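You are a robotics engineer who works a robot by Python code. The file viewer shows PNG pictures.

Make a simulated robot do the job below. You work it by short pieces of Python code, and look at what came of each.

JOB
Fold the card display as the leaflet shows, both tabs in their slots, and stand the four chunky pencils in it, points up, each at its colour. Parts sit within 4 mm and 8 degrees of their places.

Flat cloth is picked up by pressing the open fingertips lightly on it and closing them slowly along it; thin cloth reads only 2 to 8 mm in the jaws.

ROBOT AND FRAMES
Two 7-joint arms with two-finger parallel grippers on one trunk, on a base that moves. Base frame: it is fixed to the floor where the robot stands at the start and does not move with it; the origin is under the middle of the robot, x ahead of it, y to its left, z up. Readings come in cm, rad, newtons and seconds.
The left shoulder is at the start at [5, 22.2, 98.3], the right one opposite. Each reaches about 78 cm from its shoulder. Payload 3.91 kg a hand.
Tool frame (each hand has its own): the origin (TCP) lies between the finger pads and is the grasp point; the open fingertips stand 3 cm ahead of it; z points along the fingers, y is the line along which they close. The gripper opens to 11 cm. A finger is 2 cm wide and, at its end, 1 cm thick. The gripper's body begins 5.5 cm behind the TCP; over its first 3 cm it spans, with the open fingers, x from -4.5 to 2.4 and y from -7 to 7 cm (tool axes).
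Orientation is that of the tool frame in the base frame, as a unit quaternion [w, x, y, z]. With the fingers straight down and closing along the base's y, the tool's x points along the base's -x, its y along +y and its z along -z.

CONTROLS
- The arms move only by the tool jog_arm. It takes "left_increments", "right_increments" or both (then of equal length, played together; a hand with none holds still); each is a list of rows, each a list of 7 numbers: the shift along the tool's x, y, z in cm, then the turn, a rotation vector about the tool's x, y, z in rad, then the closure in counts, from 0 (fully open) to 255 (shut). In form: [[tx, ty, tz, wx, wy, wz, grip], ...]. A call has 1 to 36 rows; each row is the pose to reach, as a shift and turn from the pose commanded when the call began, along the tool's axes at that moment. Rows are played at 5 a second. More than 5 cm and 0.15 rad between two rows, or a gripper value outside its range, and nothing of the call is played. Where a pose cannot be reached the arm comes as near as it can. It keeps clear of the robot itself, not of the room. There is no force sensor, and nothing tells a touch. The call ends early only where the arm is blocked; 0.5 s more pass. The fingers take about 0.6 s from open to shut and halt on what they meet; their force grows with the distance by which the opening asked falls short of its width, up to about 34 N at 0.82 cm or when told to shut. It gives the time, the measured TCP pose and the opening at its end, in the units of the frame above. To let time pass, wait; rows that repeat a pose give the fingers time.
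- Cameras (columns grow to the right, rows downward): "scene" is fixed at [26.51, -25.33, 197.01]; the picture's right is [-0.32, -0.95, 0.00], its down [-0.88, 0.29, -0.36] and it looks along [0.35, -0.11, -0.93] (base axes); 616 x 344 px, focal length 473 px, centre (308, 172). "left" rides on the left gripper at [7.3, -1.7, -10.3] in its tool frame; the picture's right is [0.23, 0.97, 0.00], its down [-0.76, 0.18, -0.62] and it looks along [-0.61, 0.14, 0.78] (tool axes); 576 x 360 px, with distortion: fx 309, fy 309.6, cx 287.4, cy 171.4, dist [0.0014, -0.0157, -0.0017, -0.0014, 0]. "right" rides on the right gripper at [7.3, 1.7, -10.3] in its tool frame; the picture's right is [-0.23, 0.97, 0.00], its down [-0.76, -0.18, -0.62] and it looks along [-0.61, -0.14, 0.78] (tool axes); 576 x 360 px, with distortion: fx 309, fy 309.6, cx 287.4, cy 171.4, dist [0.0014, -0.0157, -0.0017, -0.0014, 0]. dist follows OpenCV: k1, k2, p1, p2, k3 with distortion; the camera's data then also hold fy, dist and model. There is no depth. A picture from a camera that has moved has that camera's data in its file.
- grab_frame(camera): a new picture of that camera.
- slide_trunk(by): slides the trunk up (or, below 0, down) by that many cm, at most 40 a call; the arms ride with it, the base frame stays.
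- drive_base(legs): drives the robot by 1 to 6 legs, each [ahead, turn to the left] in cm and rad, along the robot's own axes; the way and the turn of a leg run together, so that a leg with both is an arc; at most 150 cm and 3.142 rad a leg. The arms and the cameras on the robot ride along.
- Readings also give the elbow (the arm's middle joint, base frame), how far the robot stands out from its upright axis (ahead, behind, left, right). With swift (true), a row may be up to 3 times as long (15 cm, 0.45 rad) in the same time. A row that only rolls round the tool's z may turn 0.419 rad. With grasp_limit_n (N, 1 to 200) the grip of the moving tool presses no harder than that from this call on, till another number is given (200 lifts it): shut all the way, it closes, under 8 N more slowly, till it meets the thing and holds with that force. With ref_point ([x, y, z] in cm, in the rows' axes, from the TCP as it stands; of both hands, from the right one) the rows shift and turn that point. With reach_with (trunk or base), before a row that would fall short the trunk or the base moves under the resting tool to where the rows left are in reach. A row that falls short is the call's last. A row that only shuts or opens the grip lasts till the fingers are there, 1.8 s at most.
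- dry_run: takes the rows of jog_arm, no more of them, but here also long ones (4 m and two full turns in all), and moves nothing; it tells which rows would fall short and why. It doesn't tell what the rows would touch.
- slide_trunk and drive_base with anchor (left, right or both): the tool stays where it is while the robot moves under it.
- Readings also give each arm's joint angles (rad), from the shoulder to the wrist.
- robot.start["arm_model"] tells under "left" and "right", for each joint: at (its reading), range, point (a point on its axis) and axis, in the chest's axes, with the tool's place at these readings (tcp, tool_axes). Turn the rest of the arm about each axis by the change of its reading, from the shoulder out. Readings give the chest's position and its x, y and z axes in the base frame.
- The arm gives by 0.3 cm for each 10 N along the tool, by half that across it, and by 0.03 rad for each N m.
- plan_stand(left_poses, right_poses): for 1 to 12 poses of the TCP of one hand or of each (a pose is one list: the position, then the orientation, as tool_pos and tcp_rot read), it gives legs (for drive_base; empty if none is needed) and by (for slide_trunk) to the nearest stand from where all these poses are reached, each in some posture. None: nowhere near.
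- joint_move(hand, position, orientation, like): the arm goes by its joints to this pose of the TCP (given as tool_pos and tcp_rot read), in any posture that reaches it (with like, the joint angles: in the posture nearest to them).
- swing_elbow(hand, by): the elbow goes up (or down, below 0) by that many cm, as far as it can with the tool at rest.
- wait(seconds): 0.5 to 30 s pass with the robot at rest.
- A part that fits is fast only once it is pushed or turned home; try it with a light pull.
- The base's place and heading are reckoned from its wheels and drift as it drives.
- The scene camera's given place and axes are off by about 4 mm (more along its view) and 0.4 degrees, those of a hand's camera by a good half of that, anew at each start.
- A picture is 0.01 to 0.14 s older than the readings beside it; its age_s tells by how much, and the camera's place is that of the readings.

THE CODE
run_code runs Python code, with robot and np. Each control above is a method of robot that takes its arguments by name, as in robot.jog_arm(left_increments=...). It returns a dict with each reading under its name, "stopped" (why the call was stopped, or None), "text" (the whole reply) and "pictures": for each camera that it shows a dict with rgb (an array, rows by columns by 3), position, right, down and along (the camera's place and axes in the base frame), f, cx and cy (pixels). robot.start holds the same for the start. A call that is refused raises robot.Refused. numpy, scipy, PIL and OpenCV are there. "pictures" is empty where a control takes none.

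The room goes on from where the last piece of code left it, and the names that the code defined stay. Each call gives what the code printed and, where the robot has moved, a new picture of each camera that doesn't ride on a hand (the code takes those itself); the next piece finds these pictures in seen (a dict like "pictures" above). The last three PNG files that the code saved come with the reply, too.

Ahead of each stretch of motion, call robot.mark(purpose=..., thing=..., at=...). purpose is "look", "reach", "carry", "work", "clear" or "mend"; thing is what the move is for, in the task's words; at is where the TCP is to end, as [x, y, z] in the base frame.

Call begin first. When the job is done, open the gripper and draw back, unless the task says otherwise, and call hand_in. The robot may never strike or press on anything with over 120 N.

Request:
begin()

```text
The code runs in /workdir/runs/start0.
time: 0.0
left_tool_pos: [40.33, -1.64, 111.03]
left_tcp_rot: [0.0, 0.0, 1.0, 0.0]
left_grip_width: 10.99
left_joint angles: [2.236, 0.024, -1.443, 1.009, 2.105, -2.011, 1.152]
left_elbow: [28.28, 21.21, 116.71]
right_tool_pos: [15.98, -55.28, 99.02]
right_tcp_rot: [0.0, 0.0, 1.0, 0.0]
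right_grip_width: 11.01
right_joint angles: [1.997, 0.255, 1.114, 1.772, 1.087, 1.796, 0.963]
right_elbow: [30.61, -31.32, 110.75]
trunk travel left (down, up): [-22.5, 25.7]
robot x, y, heading: [-0.08, -0.17, 0.001]
stands out: [44.8, 29.3, 29.3, 62.4]
chest position: [0.07, -0.07, 98.39]
chest axes: [[1.0, 0.0, 0.0], [0.0, 1.0, 0.0], [0.0, 0.0, 1.0]]
at 0 s; pictures: scene
```

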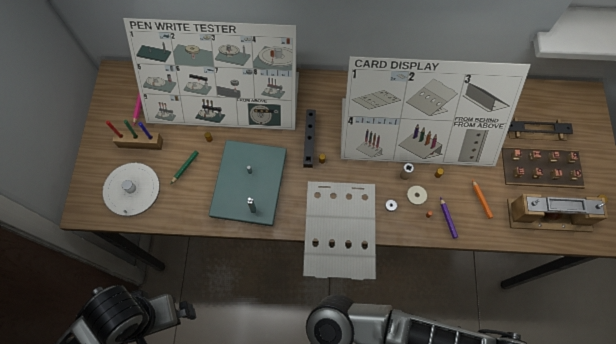

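```python
import cv2, json
from PIL import Image
print(robot.start.keys())
for k,v in robot.start.items():
    if k not in ('pictures',): print(k, v)
def save(p,name,box=None,s=1):
    im=Image.fromarray(p['rgb']) if isinstance(p,dict) else Image.fromarray(p)
    if box: im=im.crop(box)
    im=im.resize((int(im.width*s),int(im.height*s)),Image.LANCZOS)
    im.save(name)
sc=robot.grab_frame(camera='scene')
print(sc.keys()); print({k:v for k,v in sc['pictures']['scene'].items() if k!='rgb'})
P=sc['pictures']['scene']
save(P,'a.png',(335,50,535,175),6)
l=robot.grab_frame(camera='left')['pictures']['left']
r=robot.grab_frame(camera='right')['pictures']['right']
save(l,'l.png',None,2);save(r,'r.png',None,2)
```

```text
dict_keys(['stopped', 'text', 'time', 'left_tool_pos', 'left_tcp_rot', 'left_grip_width', 'left_joint angles', 'left_elbow', 'right_tool_pos', 'right_tcp_rot', 'right_grip_width', 'right_joint angles', 'right_elbow', 'trunk travel left (down, up)', 'robot x, y, heading', 'stands out', 'chest position', 'chest axes', 'pictures', 'arm_model'])
stopped None
text time: 0.0
left_tool_pos: [40.33, -1.64, 111.03]
left_tcp_rot: [0.0, 0.0, 1.0, 0.0]
left_grip_width: 10.99
left_joint angles: [2.236, 0.024, -1.443, 1.009, 2.105, -2.011, 1.152]
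left_elbow: [28.28, 21.21, 116.71]
right_tool_pos: [15.98, -55.28, 99.02]
right_tcp_rot: [0.0, 0.0, 1.0, 0.0]
right_grip_width: 11.01
right_joint angles: [1.997, 0.255, 1.114, 1.772, 1.087, 1.796, 0.963]
right_elbow: [30.61, -31.32, 110.75]
trunk travel left (down, up): [-22.5, 25.7]
robot x, y, heading: [-0.08, -0.17, 0.001]
stands out: [44.8, 29.3, 29.3, 62.4]
chest position: [0.07, -0.07, 98.39]
chest axes: [[1.0, 0.0, 0.0], [0.0, 1.0, 0.0], [0.0, 0.0, 1.0]]
time 0.0
left_tool_pos [40.33, -1.64, 111.03]
left_tcp_rot [0.0, 0.0, 1.0, 0.0]
left_grip_width 10.99
left_joint angles [2.236, 0.024, -1.443, 1.009, 2.105, -2.011, 1.152]
left_elbow [28.28, 21.21, 116.71]
right_tool_pos [15.98, -55.28, 99.02]
right_tcp_rot [0.0, 0.0, 1.0, 0.0]
right_grip_width 11.01
right_joint angles [1.997, 0.255, 1.114, 1.772, 1.087, 1.796, 0.963]
right_elbow [30.61, -31.32, 110.75]
trunk travel left (down, up) [-22.5, 25.7]
robot x, y, heading [-0.08, -0.17, 0.001]
stands out [44.8, 29.3, 29.3, 62.4]
chest position [0.07, -0.07, 98.39]
chest axes [[1.0, 0.0, 0.0], [0.0, 1.0, 0.0], [0.0, 0.0, 1.0]]
arm_model {'left': {'at': [2.23594, 0.02374, -1.44409, 1.0081, 2.10522, -2.0101, 1.15122], 'range': [[-1.15192, 2.96706], [-0.40143, 2.56563], [-2.56563, 2.56563], [0.03491, 2.51327], [-2.86234, 2.86234], [-2.00713, 2.00713], [-3.00197, 3.00197]], 'point': [[5.0, 15.78, 0.0], [5.0, 22.22, 0.0], [12.02, 22.44, 5.51], [28.29, 20.95, 18.59], [33.09, 14.43, 23.43], [40.32, -1.75, 31.77], [40.32, -1.75, 26.27]], 'axis': [[0.0, -1.0, 0.0], [-0.6171, 0.0, 0.7869], [-0.7866, -0.0237, -0.6169], [0.6145, -0.1264, -0.7787], [-0.3693, 0.8261, -0.4255], [-0.9129, -0.4082, -0.0001], [-0.0002, 0.0002, 1.0]], 'slides': [False, False, False, False, False, False, False], 'tcp': [40.33, -1.75, 12.77], 'tool_axes': [[-1.0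, -0.0009, -0.0002], [-0.0009, 1.0, -0.0002], [0.0002, -0.0002, -1.0]]}, 'right': {'at': [1.99631, 0.25499, 1.113, 1.77099, 1.08734, 1.79612, 0.96377], 'range': [[-1.15192, 2.96706], [-0.40143, 2.56563], [-2.56563, 2.56563], [0.03491, 2.51327], [-2.86234, 2.86234], [-2.00713, 2.00713], [-3.00197, 3.00197]], 'point': [[5.0, -15.78, 0.0], [5.0, -22.22, 0.0], [12.87, -24.48, 3.57], [30.45, -31.47, 12.51], [26.9, -39.69, 15.47], [16.01, -55.36, 19.85], [16.01, -55.36, 14.35]], 'axis': [[0.0, -1.0, 0.0], [0.4129, 0.0, -0.9108], [0.8813, -0.2523, 0.3995], [0.2688, -0.4276, -0.8631], [-0.556, -0.8006, 0.2235], [0.8213, -0.5705, -0.0001], [-0.0001, 0.0, -1.0]], 'slides': [False, False, False, False, False, False, False], 'tcp': [16.01, -55.36, 0.85], 'tool_axes': [[-1.0, 0.0, 0.0001], [0.0, 1.0, 0.0], [-0.0001, 0.0, -1.0]]}}
dict_keys(['stopped', 'text', 'taken', 'pictures'])
{'position': array([ 26.51, -25.33, 197.01]), 'right': array([-0.3151, -0.9491,  0.    ]), 'down': array([-0.8841,  0.2935, -0.3637]), 'along': array([ 0.3452, -0.1146, -0.9315]), 'f': 472.6, 'cx': 308.0, 'cy': 172.0, 'age_s': 0.059}
at 0 s; pictures: a.png, l.png, r.png
```

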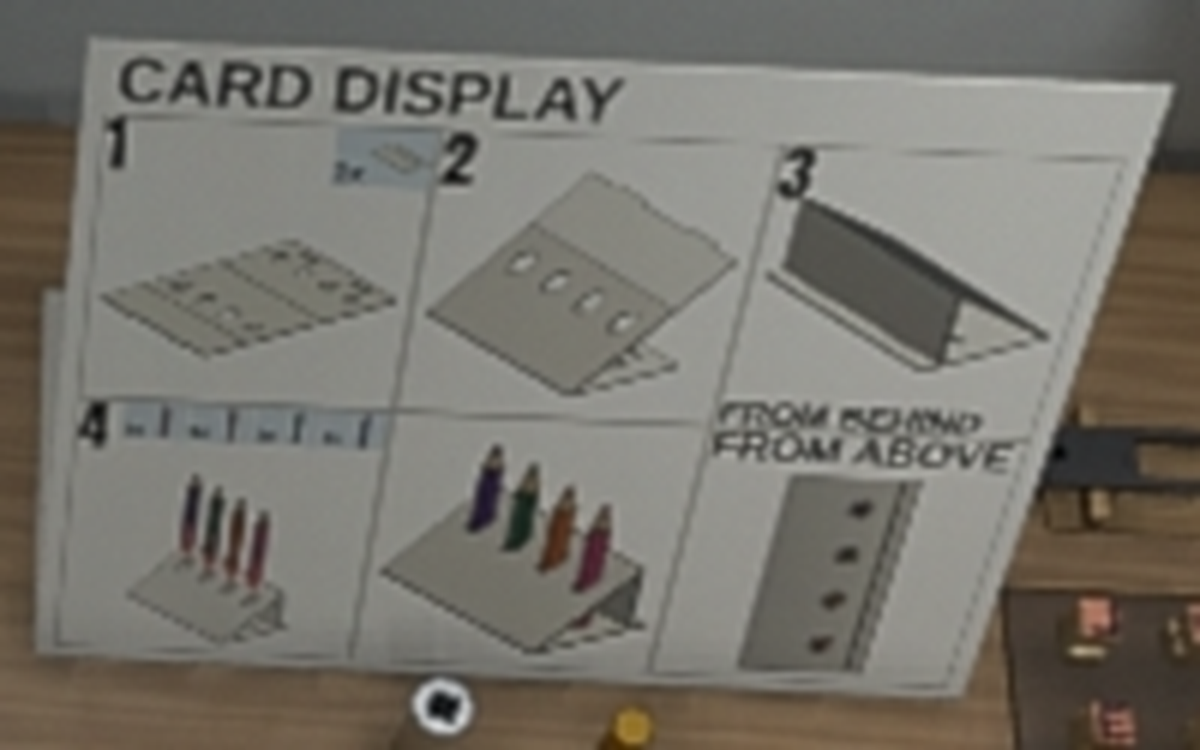

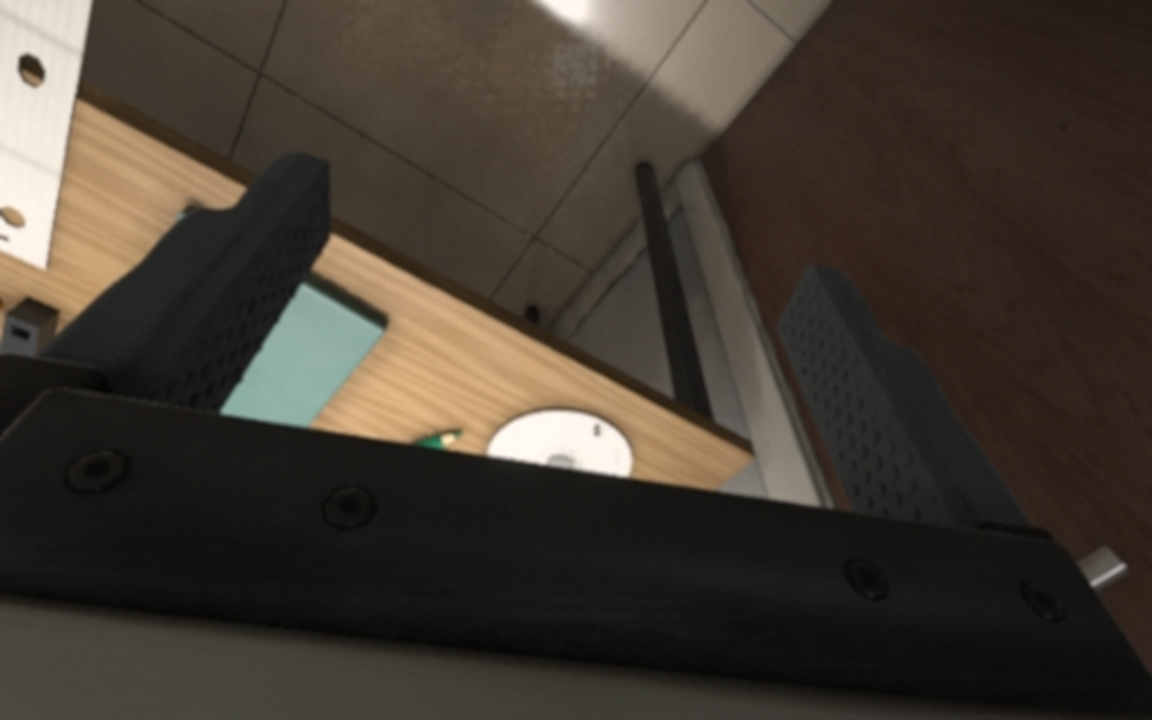

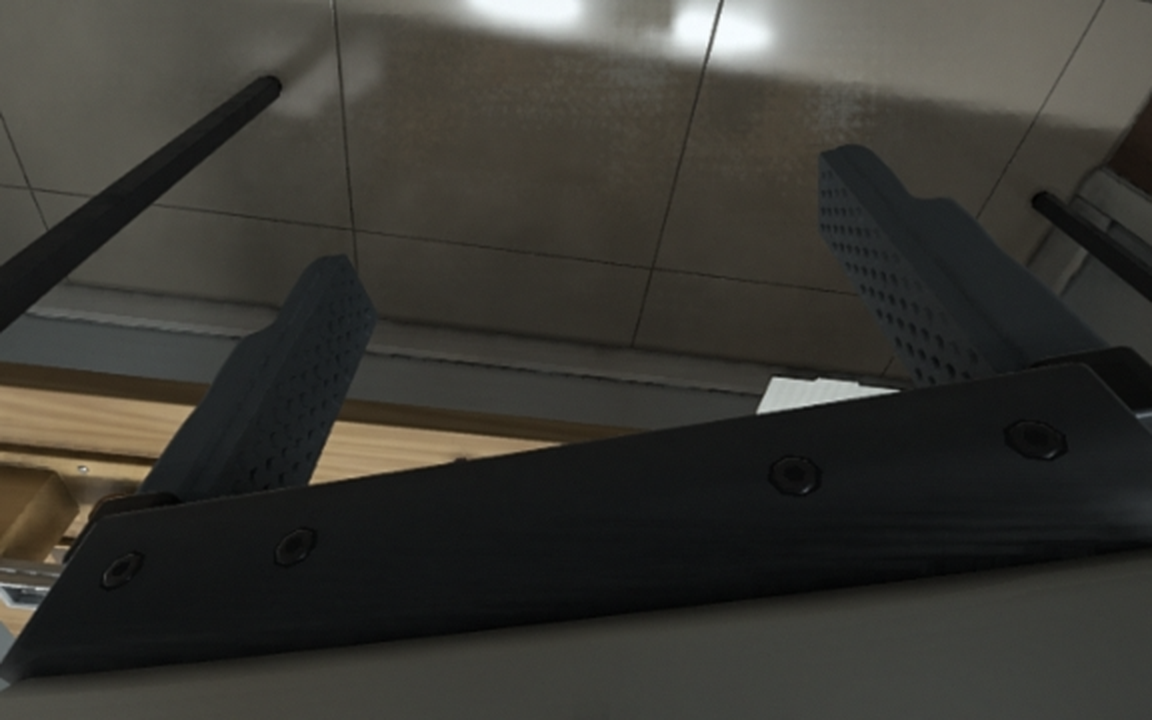

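```python
def avg(cam,n=8):
    ps=[robot.grab_frame(camera=cam)['pictures'][cam] for _ in range(n)]
    p=dict(ps[0]); p['rgb']=np.mean([q['rgb'].astype(float) for q in ps],0).round().astype(np.uint8)
    p['std']=np.std([q['rgb'].astype(float) for q in ps],0).mean()
    return p
S0=avg('scene',12); print(S0['std'])
save(S0,'a.png',(285,140,425,290),7)
save(S0,'b.png',(50,0,330,240),4)
save(S0,'c.png',(360,90,616,270),4.5)
```

```text
0.7223233819430671
at 0 s; pictures: a.png, b.png, c.png
```

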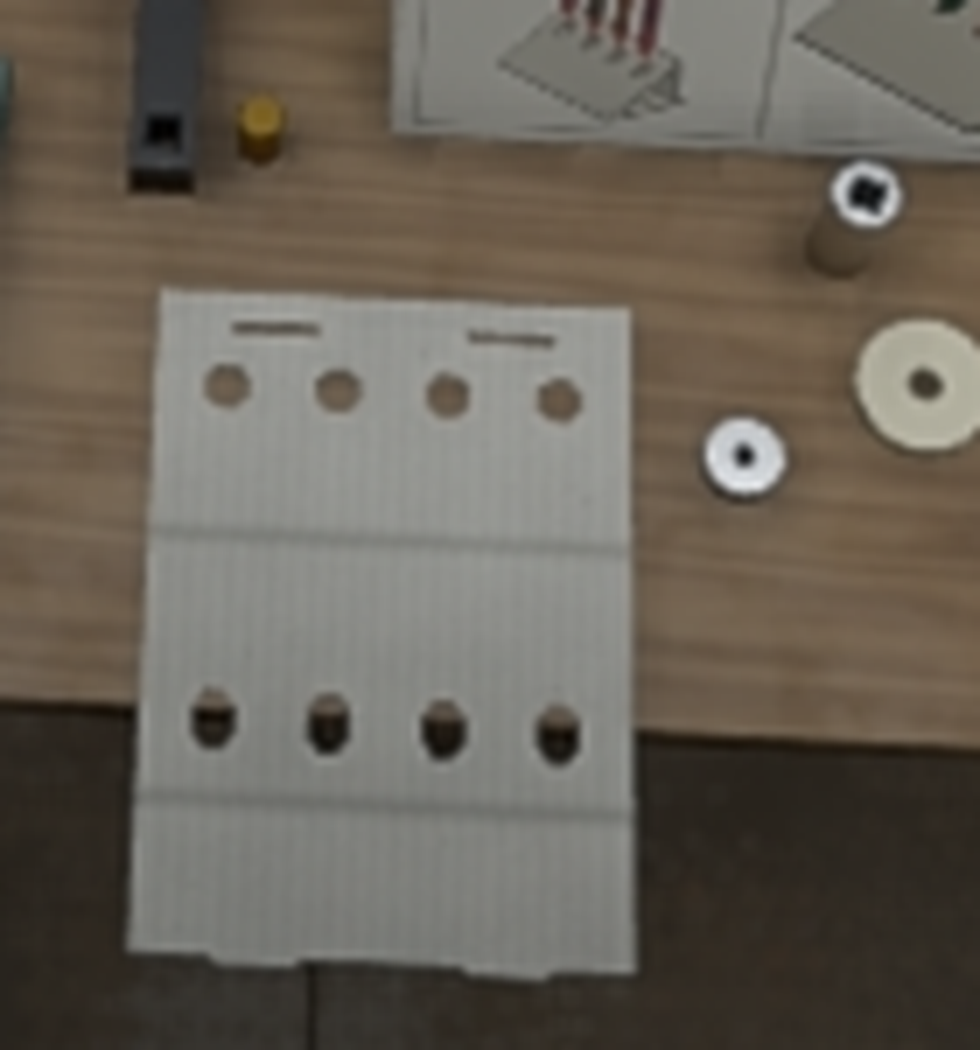

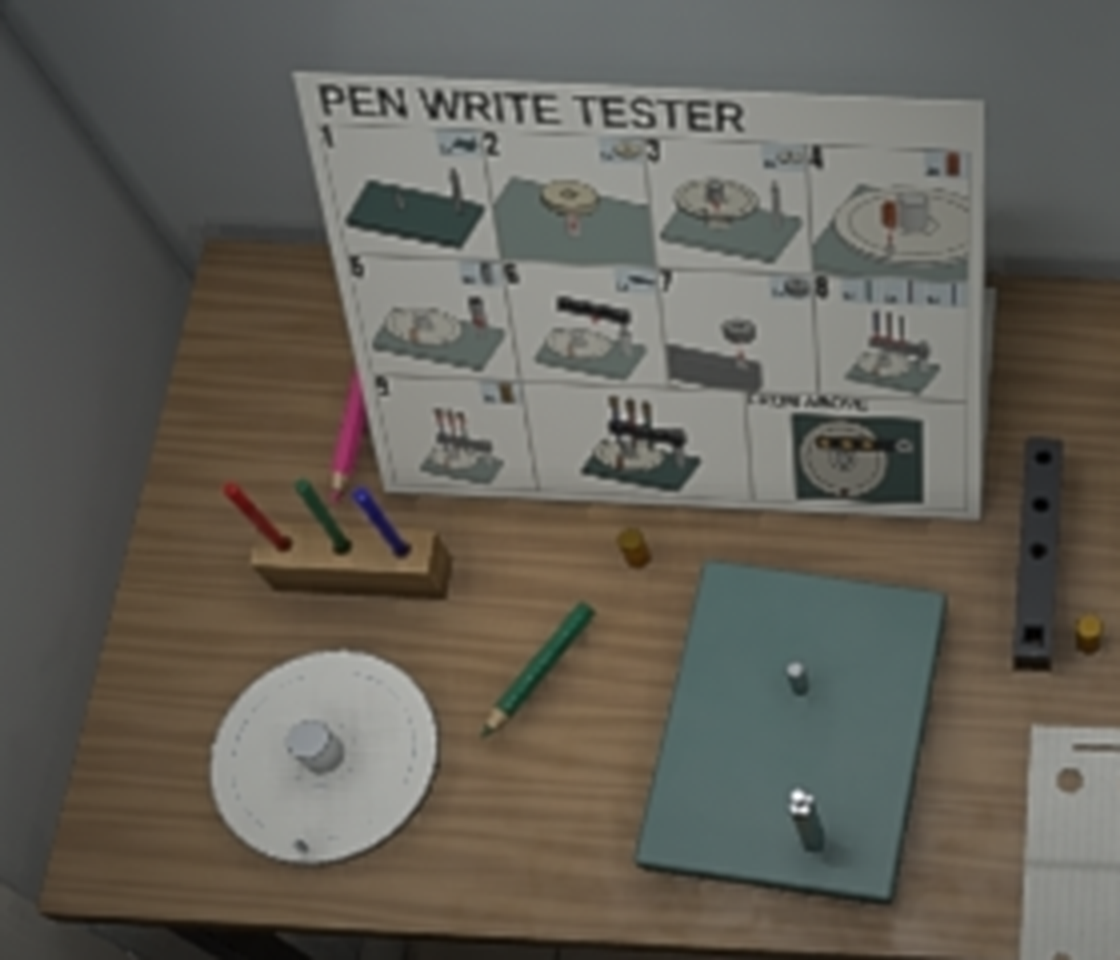

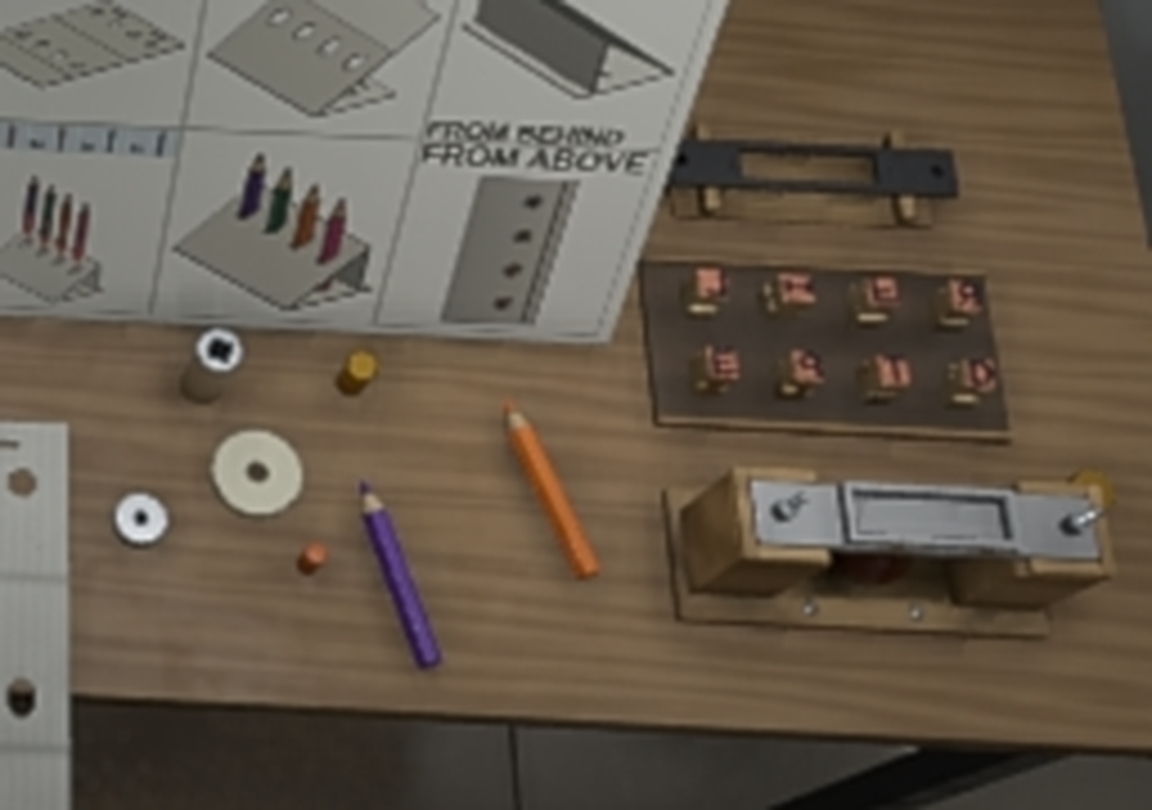

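```python
from scipy.spatial.transform import Rotation as Rot
L0=avg('left',6); R0=avg('right',6)
print({k:v for k,v in L0.items() if k!='rgb'})
def ray(p,u,v):
    if 'dist' in p:
        K=np.array([[p['f'],0,p['cx']],[0,p.get('fy',p['f']),p['cy']],[0,0,1]])
        x,y=cv2.undistortPoints(np.array([[[u,v]]],float),K,np.array(p['dist'],float))[0,0]
    else:
        x=(u-p['cx'])/p['f']; y=(v-p['cy'])/p['f']
    d=np.array(p['along'])+x*np.array(p['right'])+y*np.array(p['down'])
    return np.array(p['position'],float), d/np.linalg.norm(d)
def onz(p,u,v,z):
    o,d=ray(p,u,v); return o+d*(z-o[2])/d[2]
def proj(p,X):
    X=np.atleast_2d(X).astype(float)-p['position']
    c=np.stack([X@p['right'],X@p['down'],X@p['along']],1)
    if 'dist' in p:
        K=np.array([[p['f'],0,p['cx']],[0,p.get('fy',p['f']),p['cy']],[0,0,1]])
        return cv2.projectPoints(c,np.zeros(3),np.zeros(3),K,np.array(p['dist'],float))[0][:,0]
    return np.stack([p['cx']+p['f']*c[:,0]/c[:,2],p['cy']+p['f']*c[:,1]/c[:,2]],1)
def tri(obs):
    A=np.zeros((3,3));b=np.zeros(3);rs=[]
    for p,u,v in obs:
        o,d=ray(p,u,v);M=np.eye(3)-np.outer(d,d);A+=M;b+=M@o;rs.append((o,M))
    X=np.linalg.solve(A,b)
    return X,[float(np.linalg.norm(M@(X-o))) for o,M in rs]
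save(L0,'a.png',(0,0,120,180),7)
save(L0,'b.png',(120,120,400,260),4)
save(R0,'c.png',(350,160,490,230),8)
```

```text
{'position': array([ 32.96,  -3.45, 121.48]), 'right': array([-2.270e-01,  9.738e-01, -3.000e-04]), 'down': array([0.7621, 0.1778, 0.6225]), 'along': array([ 0.6063,  0.141 , -0.7827]), 'f': 309.0, 'cx': 287.4, 'cy': 171.4, 'fy': 309.6, 'dist': array([ 0.0014, -0.0157, -0.0017, -0.0014,  0.    ]), 'model': 'radial', 'age_s': 0.022, 'std': np.float64(3.86346207458358)}
at 0 s; pictures: a.png, b.png, c.png
```

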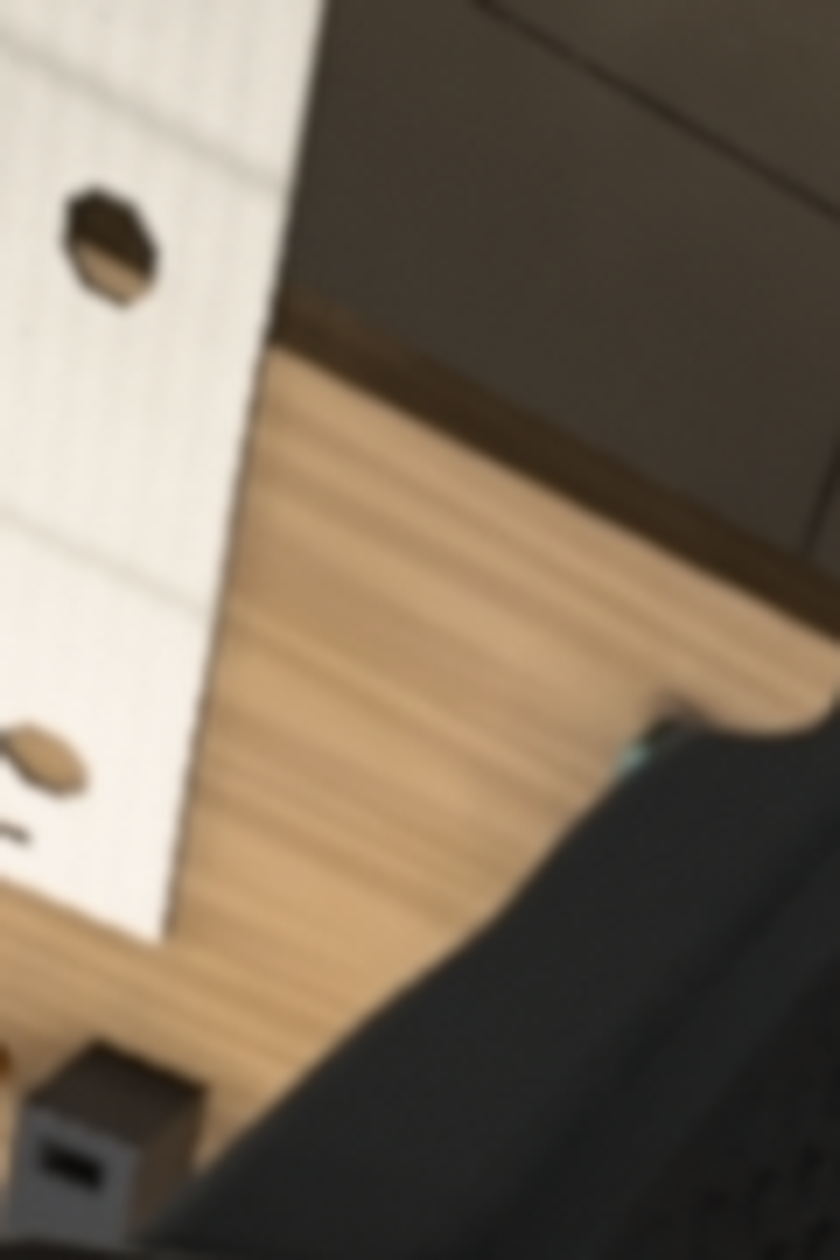

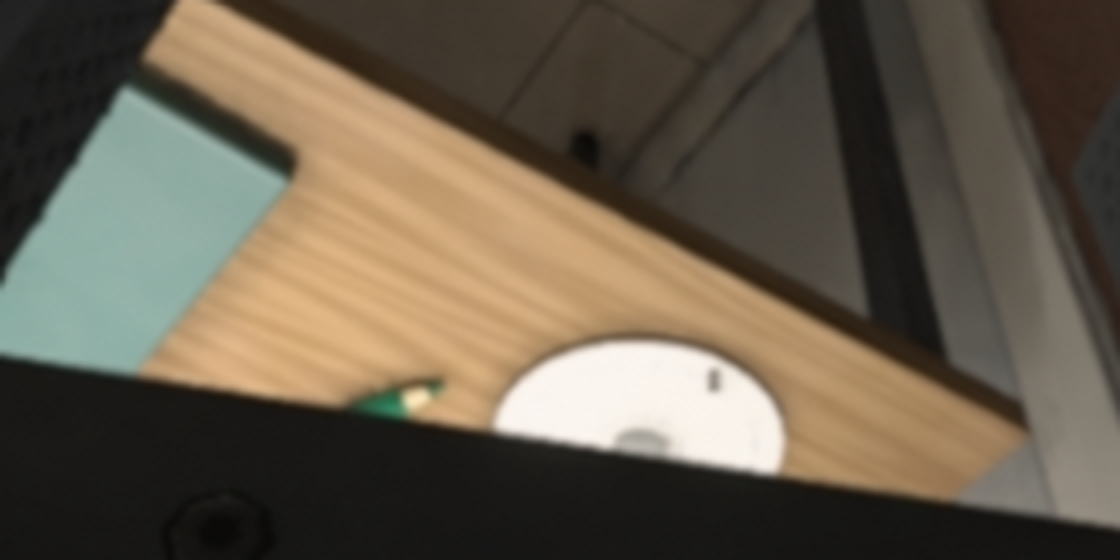

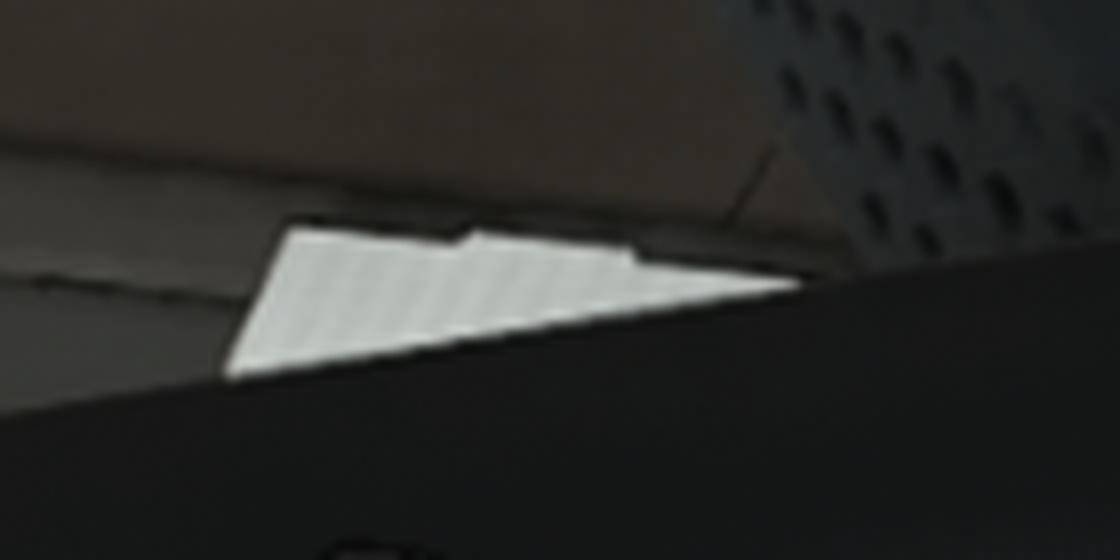

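```python
def sa(U,V): return (285+U/7,140+V/7)
def sb(U,V): return (50+U/4,V/4)
def scc(U,V): return (360+U/4.5,90+V/4.5)
def la(U,V): return (U/7,V/7)
def lb(U,V): return (120+U/4,120+V/4)
def rc(U,V): return (350+U/8,160+V/8)
print('far-left corner',tri([(S0,*sa(162,289)),(L0,*la(163,945))]))
print('base hole1',tri([(S0,*sa(227,386)),(L0,*la(45,760))]))
print('front hole1',tri([(S0,*sa(213,718)),(L0,*la(110,246))]))
print('crease1',tri([(S0,*sa(149,531)),(L0,*la(218,620))]))
print('crease2',tri([(S0,*sa(136,797)),(L0,*la(288,194))]))
print('green tip',tri([(S0,*sb(484,738)),(L0,*lb(445,383))]))
print('table corner',tri([(S0,*sb(42,912)),(L0,*lb(1030,433))]))
print('teal corner',tri([(S0,*sb(637,861)),(L0,*lb(292,180))]))
print('near-right',tri([(S0,*sa(637,973)),(R0,*rc(290,228))]))
print('tabR r',tri([(S0,*sa(550,980)),(R0,*rc(475,232))]))
print('tabR l',tri([(S0,*sa(465,975)),(R0,*rc(634,249))]))
```

```text
far-left corner (array([ 67.87093299, -38.8840786 ,  79.22830985]), [0.2670106984955442, 0.2670106984955182])
base hole1 (array([ 63.36128495, -40.01280974,  79.28679211]), [0.20882027587180477, 0.2088202758717993])
front hole1 (array([ 51.57608596, -35.51703152,  79.17075078]), [0.18151138284036594, 0.18151138284036772])
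crease1 (array([ 59.00969937, -35.44973282,  79.23940392]), [0.2735822409733338, 0.27358224097331335])
crease2 (array([ 49.78688835, -31.95652234,  79.20564555]), [0.2514716961948494, 0.2514716961948526])
green tip (array([77.85556428, -4.25233768, 80.23457702]), [0.20165089871791908, 0.20165089871792571])
table corner (array([75.12468585, 24.83188517, 80.08111359]), [0.1060138774135251, 0.10601387741351567])
teal corner (array([ 66.3960116 , -11.79806473,  80.93670283]), [0.272525653816374, 0.2725256538163713])
near-right (array([ 38.16314689, -46.93549374,  78.99165183]), [0.11207444027204315, 0.11207444027203751])
tabR r (array([ 38.90934045, -43.94739272,  79.03122596]), [0.12684448914055768, 0.12684448914053822])
tabR l (array([ 40.06596558, -41.23904895,  78.846969  ]), [0.1789962938297456, 0.17899629382975937])
at 0 s; pictures: none, as the robot has not moved
```

```python
np.set_printoptions(precision=2,suppress=True,linewidth=150)
ZC=79.2
pts={'FL':(162,289),'FR':(632,309),'NL':(127,950),'NR':(637,973),'c1L':(149,531),'c1R':(632,552),'c2L':(136,797),'c2R':(634,818),
'b1':(227,386),'b2':(338,390),'b3':(448,395),'b4':(559,400),'f1':(213,718),'f2':(328,723),'f3':(443,729),'f4':(558,735),
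's1a':(232,327),'s1b':(322,331),'s2a':(467,337),'s2b':(556,342),'t1a':(212,964),'t1b':(298,968),'t2a':(465,975),'t2b':(550,980),'eL':(0,700),'eR':(980,750)}
W={k:onz(S0,*sa(*v),ZC) for k,v in pts.items()}
ex=(W['FL']-W['NL'])+(W['FR']-W['NR']);ex/=np.linalg.norm(ex);ey=np.cross([0,0,1],ex)
O=(W['c1L']+W['c1R'])/2
print(O,ex,np.degrees(np.arctan2(ex[1],ex[0])))
for k,v in W.items(): print(k,v,((v-O)@ex).round(2),((v-O)@ey).round(2))
def topview(p,O,ex,ey,xr,yr,z,res=10):
    xs=np.arange(xr[1],xr[0],-1/res); ys=np.arange(yr[1],yr[0],-1/res)
    X,Y=np.meshgrid(xs,ys,indexing='ij')
    Pw=O+X[...,None]*ex+Y[...,None]*ey; Pw[...,2]=z
    uv=proj(p,Pw.reshape(-1,3)).reshape(X.shape+(2,)).astype(np.float32)-0.5
    return cv2.remap(p['rgb'],uv[...,0],uv[...,1],cv2.INTER_CUBIC)
im=topview(S0,O,ex,ey,(-25,55),(-80,80),79.2,10)
for gx in range(-20,60,10):
    cv2.line(im,(0,(55-gx)*10),(15,(55-gx)*10),(255,255,0),1);cv2.putText(im,str(gx),(16,(55-gx)*10),0,0.5,(255,255,0))
for gy in range(-70,80,10):
    cv2.line(im,((80-gy)*10,780),((80-gy)*10,800),(255,255,0),1);cv2.putText(im,str(gy),((80-gy)*10,775),0,0.5,(255,255,0))
save(im,'a.png')
save(S0,'b.png',(345,72,440,120),14)
save(S0,'c.png',(345,110,500,170),9)
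```

```text
[ 55.59 -43.88  79.2 ] [ 0.93 -0.36  0.  ] -21.070480855663593
FL [ 67.64 -39.03  79.2 ] 9.5 8.87
FR [ 61.27 -55.66  79.2 ] 9.54 -8.94
NL [ 44.5  -30.04  79.2 ] -15.32 8.93
NR [ 38.09 -46.79  79.2 ] -15.28 -9.0
c1L [ 58.77 -35.57  79.2 ] -0.02 8.9
c1R [ 52.41 -52.19  79.2 ] 0.02 -8.9
c2L [ 49.54 -32.03  79.2 ] -9.9 8.88
c2R [ 43.22 -48.68  79.2 ] -9.81 -8.93
b1 [ 63.2  -40.12  79.2 ] 5.75 6.25
b2 [ 61.74 -44.02  79.2 ] 5.79 2.09
b3 [ 60.25 -47.86  79.2 ] 5.78 -2.04
b4 [ 58.76 -51.74  79.2 ] 5.78 -6.19
f1 [ 51.39 -35.57  79.2 ] -6.9 6.25
f2 [ 49.91 -39.45  79.2 ] -6.89 2.09
f3 [ 48.4  -43.32  79.2 ] -6.91 -2.06
f4 [ 46.89 -47.18  79.2 ] -6.94 -6.2
s1a [ 65.36 -41.05  79.2 ] 8.1 6.15
s1b [ 64.14 -44.23  79.2 ] 8.1 2.75
s2a [ 62.19 -49.34  79.2 ] 8.12 -2.72
s2b [ 60.94 -52.45  79.2 ] 8.08 -6.07
t1a [ 43.09 -32.73  79.2 ] -15.67 5.92
t1b [ 42.01 -35.55  79.2 ] -15.66 2.9
t2a [ 39.93 -41.04  79.2 ] -15.63 -2.97
t2b [ 38.83 -43.81  79.2 ] -15.66 -5.95
eL [ 54.45 -28.46  79.2 ] -6.6 13.98
eR [ 41.59 -61.4   79.2 ] -6.77 -21.38
at 0 s; pictures: a.png, b.png, c.png
```

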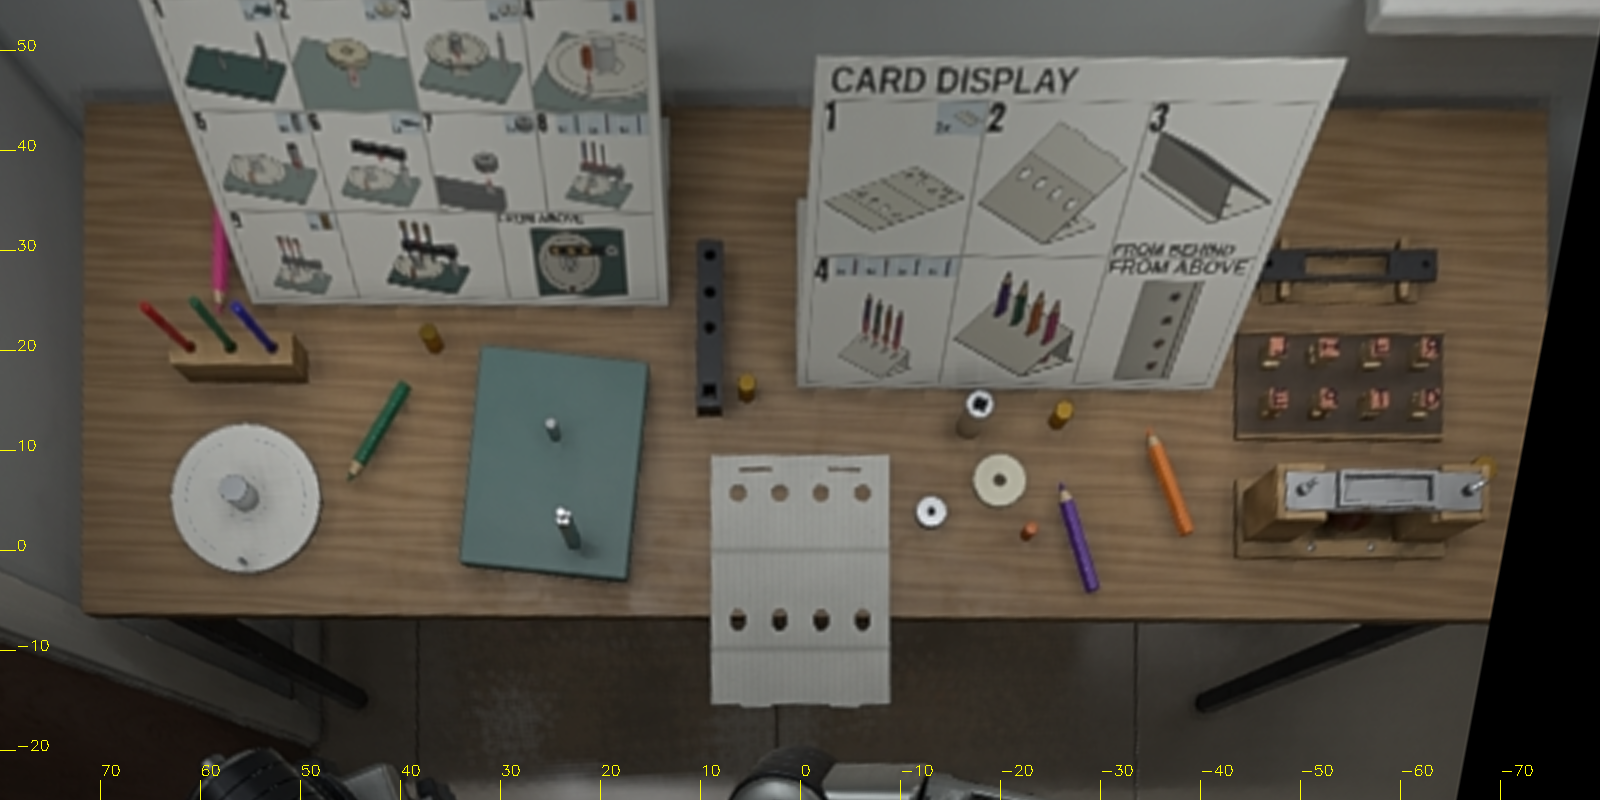

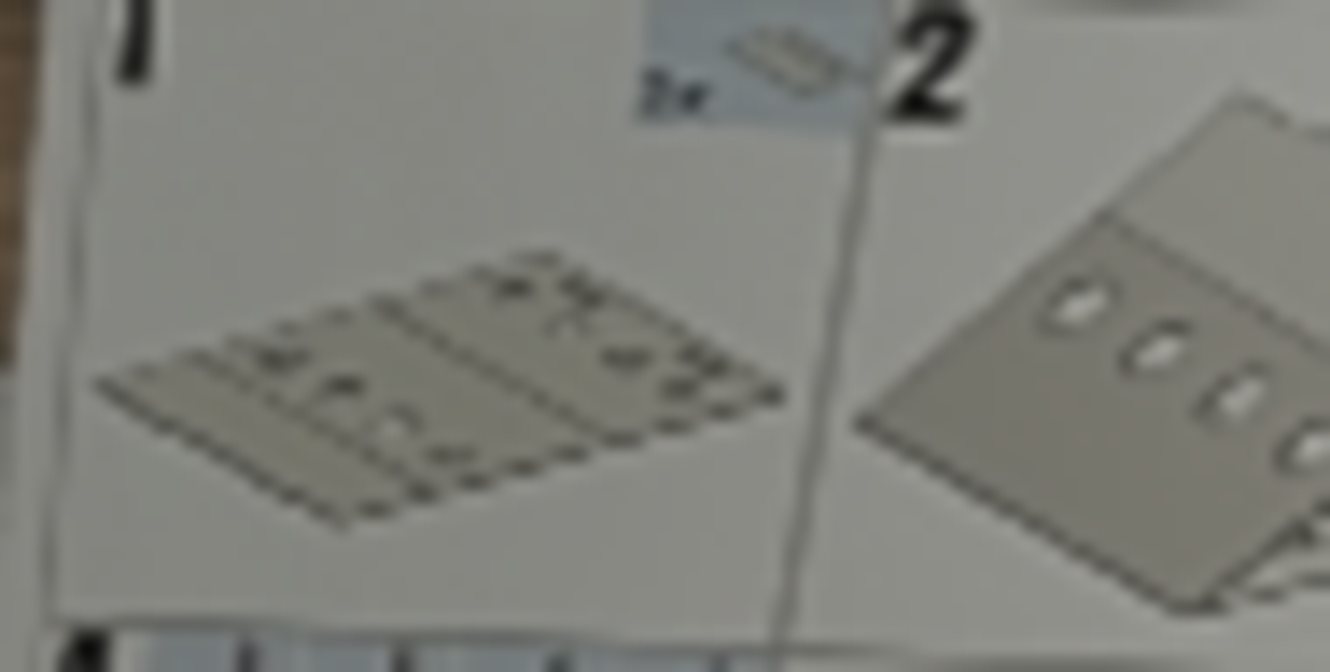

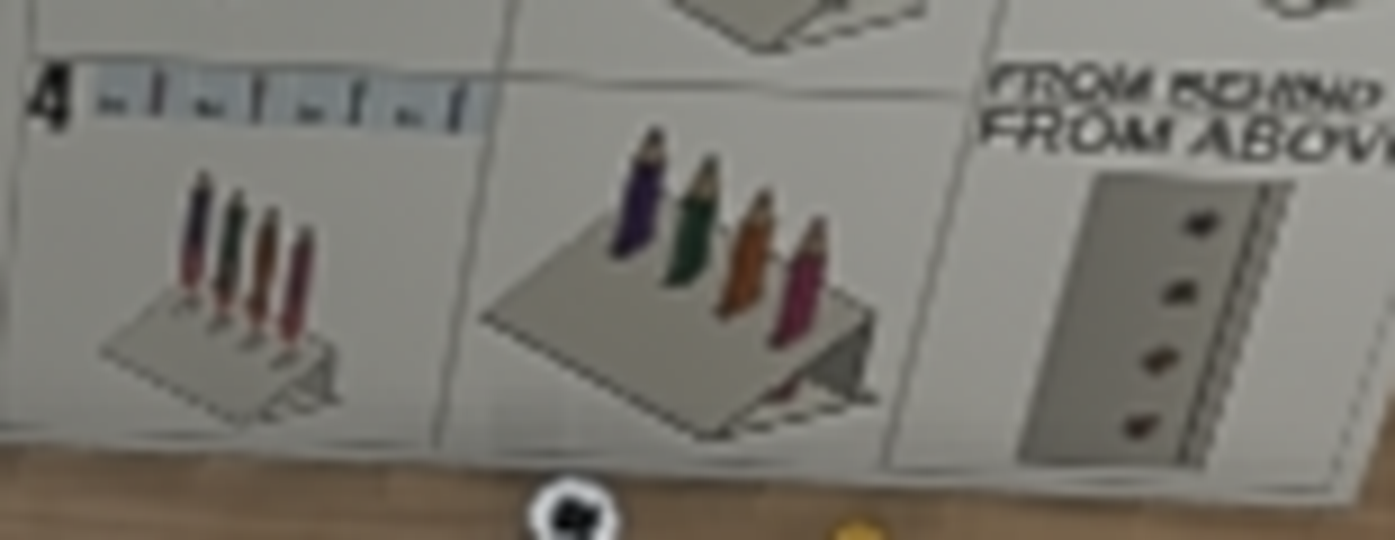

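```python
def q2R(q): return Rot.from_quat([q[1],q[2],q[3],q[0]]).as_matrix()
def R2q(R):
    q=Rot.from_matrix(R).as_quat(); return [float(q[3]),float(q[0]),float(q[1]),float(q[2])]
st=robot.start
def toolcam(p,pos,q):
    R=q2R(q); t=dict(p); t['position']=R.T@(p['position']-np.array(pos))
    for k in('right','down','along'): t[k]=R.T@p[k]
    return t
TL=toolcam(L0,st['left_tool_pos'],st['left_tcp_rot']); TR=toolcam(R0,st['right_tool_pos'],st['right_tcp_rot'])
for t in(TL,TR): print([t[k].round(4).tolist() for k in('position','right','down','along')])
def bright(p,g=0.5):
    return (255*(p['rgb']/255.)**g).astype(np.uint8)
def overlay(t,box,s,lines,g=0.5):
    im=Image.fromarray(bright(t,g)).crop(box); im=np.array(im.resize((int(im.width*s),int(im.height*s)),Image.BICUBIC))
    for ln,c in lines:
        uv=(proj(t,np.array(ln,float))+0.5-np.array(box[:2]))*s
        if len(uv)==1: cv2.circle(im,tuple(uv[0].round().astype(int).tolist()),3,c,1)
        else: cv2.polylines(im,[uv.round().astype(np.int32)],False,c,1)
    return im
ls=[]
for sg in(1,-1):
    ls.append(([[1,sg*5.5,-5],[1,sg*5.5,3],[-1,sg*5.5,3],[-1,sg*5.5,-5]],(255,255,0)))
    ls.append(([[1,sg*6.5,-5],[1,sg*6.5,3],[1,sg*5.5,3]],(0,255,255)))
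    for z in range(-4,3): ls.append(([[1,sg*5.5,z],[1,sg*6.5,z],[1,sg*7.5,z]],(255,0,0)))
save(overlay(TR,(380,55,576,215),6,ls),'a.png')
save(overlay(TR,(30,110,210,280),6,ls),'b.png')
# table frame
ZT=79.0
OT=np.array([O[0],O[1],ZT]); RT=np.stack([ex,ey,[0,0,1]],1)
def toT(X): return (np.array(X)-OT)@RT
def camT(p):
    t=dict(p); t['position']=toT(p['position'])
    for k in('right','down','along'): t[k]=RT.T@p[k]
    return t
ST=camT(S0); print(ST['position'])
def height(base,top,zb=0):
    B=onz(ST,*base,zb); o,d=ray(ST,*top)
    s=((B-o)[:2]@d[:2])/(d[:2]@d[:2]); T=o+s*d
    return B,T
print('tube',height(sa(838,246),sa(866,194)))
print('brass',height(scc(351,382),scc(362,364)))
print('peg',height(scc(308,564),scc(315,554)))
print('post tall',height(sb(814,843),sb(801,800),1.2))
print('post small',height(sb(799,688),sb(795,670),1.2))
for n,b,t in [('cardleaf R',(496,166),(530.3,64)),('cardleaf L',(345,158.5),(350,56.3)),('penleaf L',sb(385,490),sb(293,72)),('penleaf R',sb(979,519),sb(984,100))]:
    B=onz(ST,*b,0.2); o,d=ray(ST,*t); T=o+d*(B[1]-o[1])/d[1]; print(n,B,T)
for n,a,b in [('purple',scc(362,481),scc(429,665)),('orange',scc(506,403),scc(588,575)),('green',sb(484,738),sb(588,606)),('pink',sb(336,502),sb(358,378))]:
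    A=onz(ST,*a,0.7);B=onz(ST,*b,0.7);print(n,A,B,np.linalg.norm(A-B))
for n,b,t in [('red pen',sb(285,544),sb(231,489)),('green pen',sb(342,547),sb(303,486)),('blue pen',sb(402,550),sb(360,495))]:
    print(n,height(b,t,4))
```

```text
[[7.37, -1.81, -10.45], [0.227, 0.9738, 0.0003], [-0.7621, 0.1778, -0.6225], [-0.6063, 0.141, 0.7827]]
[[7.29, 1.65, -10.47], [-0.2271, 0.9738, -0.0015], [-0.7608, -0.1784, -0.624], [-0.608, -0.1406, 0.7815]]
[-33.8    6.86 118.01]
tube (array([ 12.54, -16.84,   0.  ]), array([ 12.54, -16.85,   5.35]))
brass (array([ 13.04, -25.73,   0.  ]), array([ 13.09, -25.66,   2.79]))
peg (array([  1.67, -22.67,   0.  ]), array([  1.71, -22.62,   1.89]))
post tall (array([ 0.41, 22.5 ,  1.2 ]), array([ 0.48, 22.35,  9.96]))
post small (array([11.03, 24.45,  1.2 ]), array([11.07, 24.35,  4.32]))
cardleaf R [ 16.26 -41.4    0.2 ] [ 31.4  -41.4   25.53]
cardleaf L [16.54 -0.79  0.2 ] [41.01 -0.79 12.14]
penleaf L [24.83 54.81  0.2 ] [39.84 54.81 25.62]
penleaf R [24.54 13.29  0.2 ] [40.79 13.29 24.32]
purple [  6.62 -25.85   0.7 ] [ -4.12 -29.02   0.7 ] 11.190570713940883
orange [ 11.86 -34.58   0.7 ] [  1.56 -38.43   0.7 ] 10.994805909169042
green [ 6.71 44.95  0.7 ] [16.49 39.36  0.7 ] 11.264832790375022
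pink [23.5  57.84  0.7 ] [33.35 58.06  0.7 ] 9.856709134622282
red pen (array([18.62, 59.24,  4.  ]), array([18.37, 59.48, 12.4 ]))
green pen (array([18.58, 55.4 ,  4.  ]), array([18.86, 55.09, 12.26]))
blue pen (array([18.55, 51.37,  4.  ]), array([18.47, 51.46, 12.13]))
at 0 s; pictures: a.png, b.png
```

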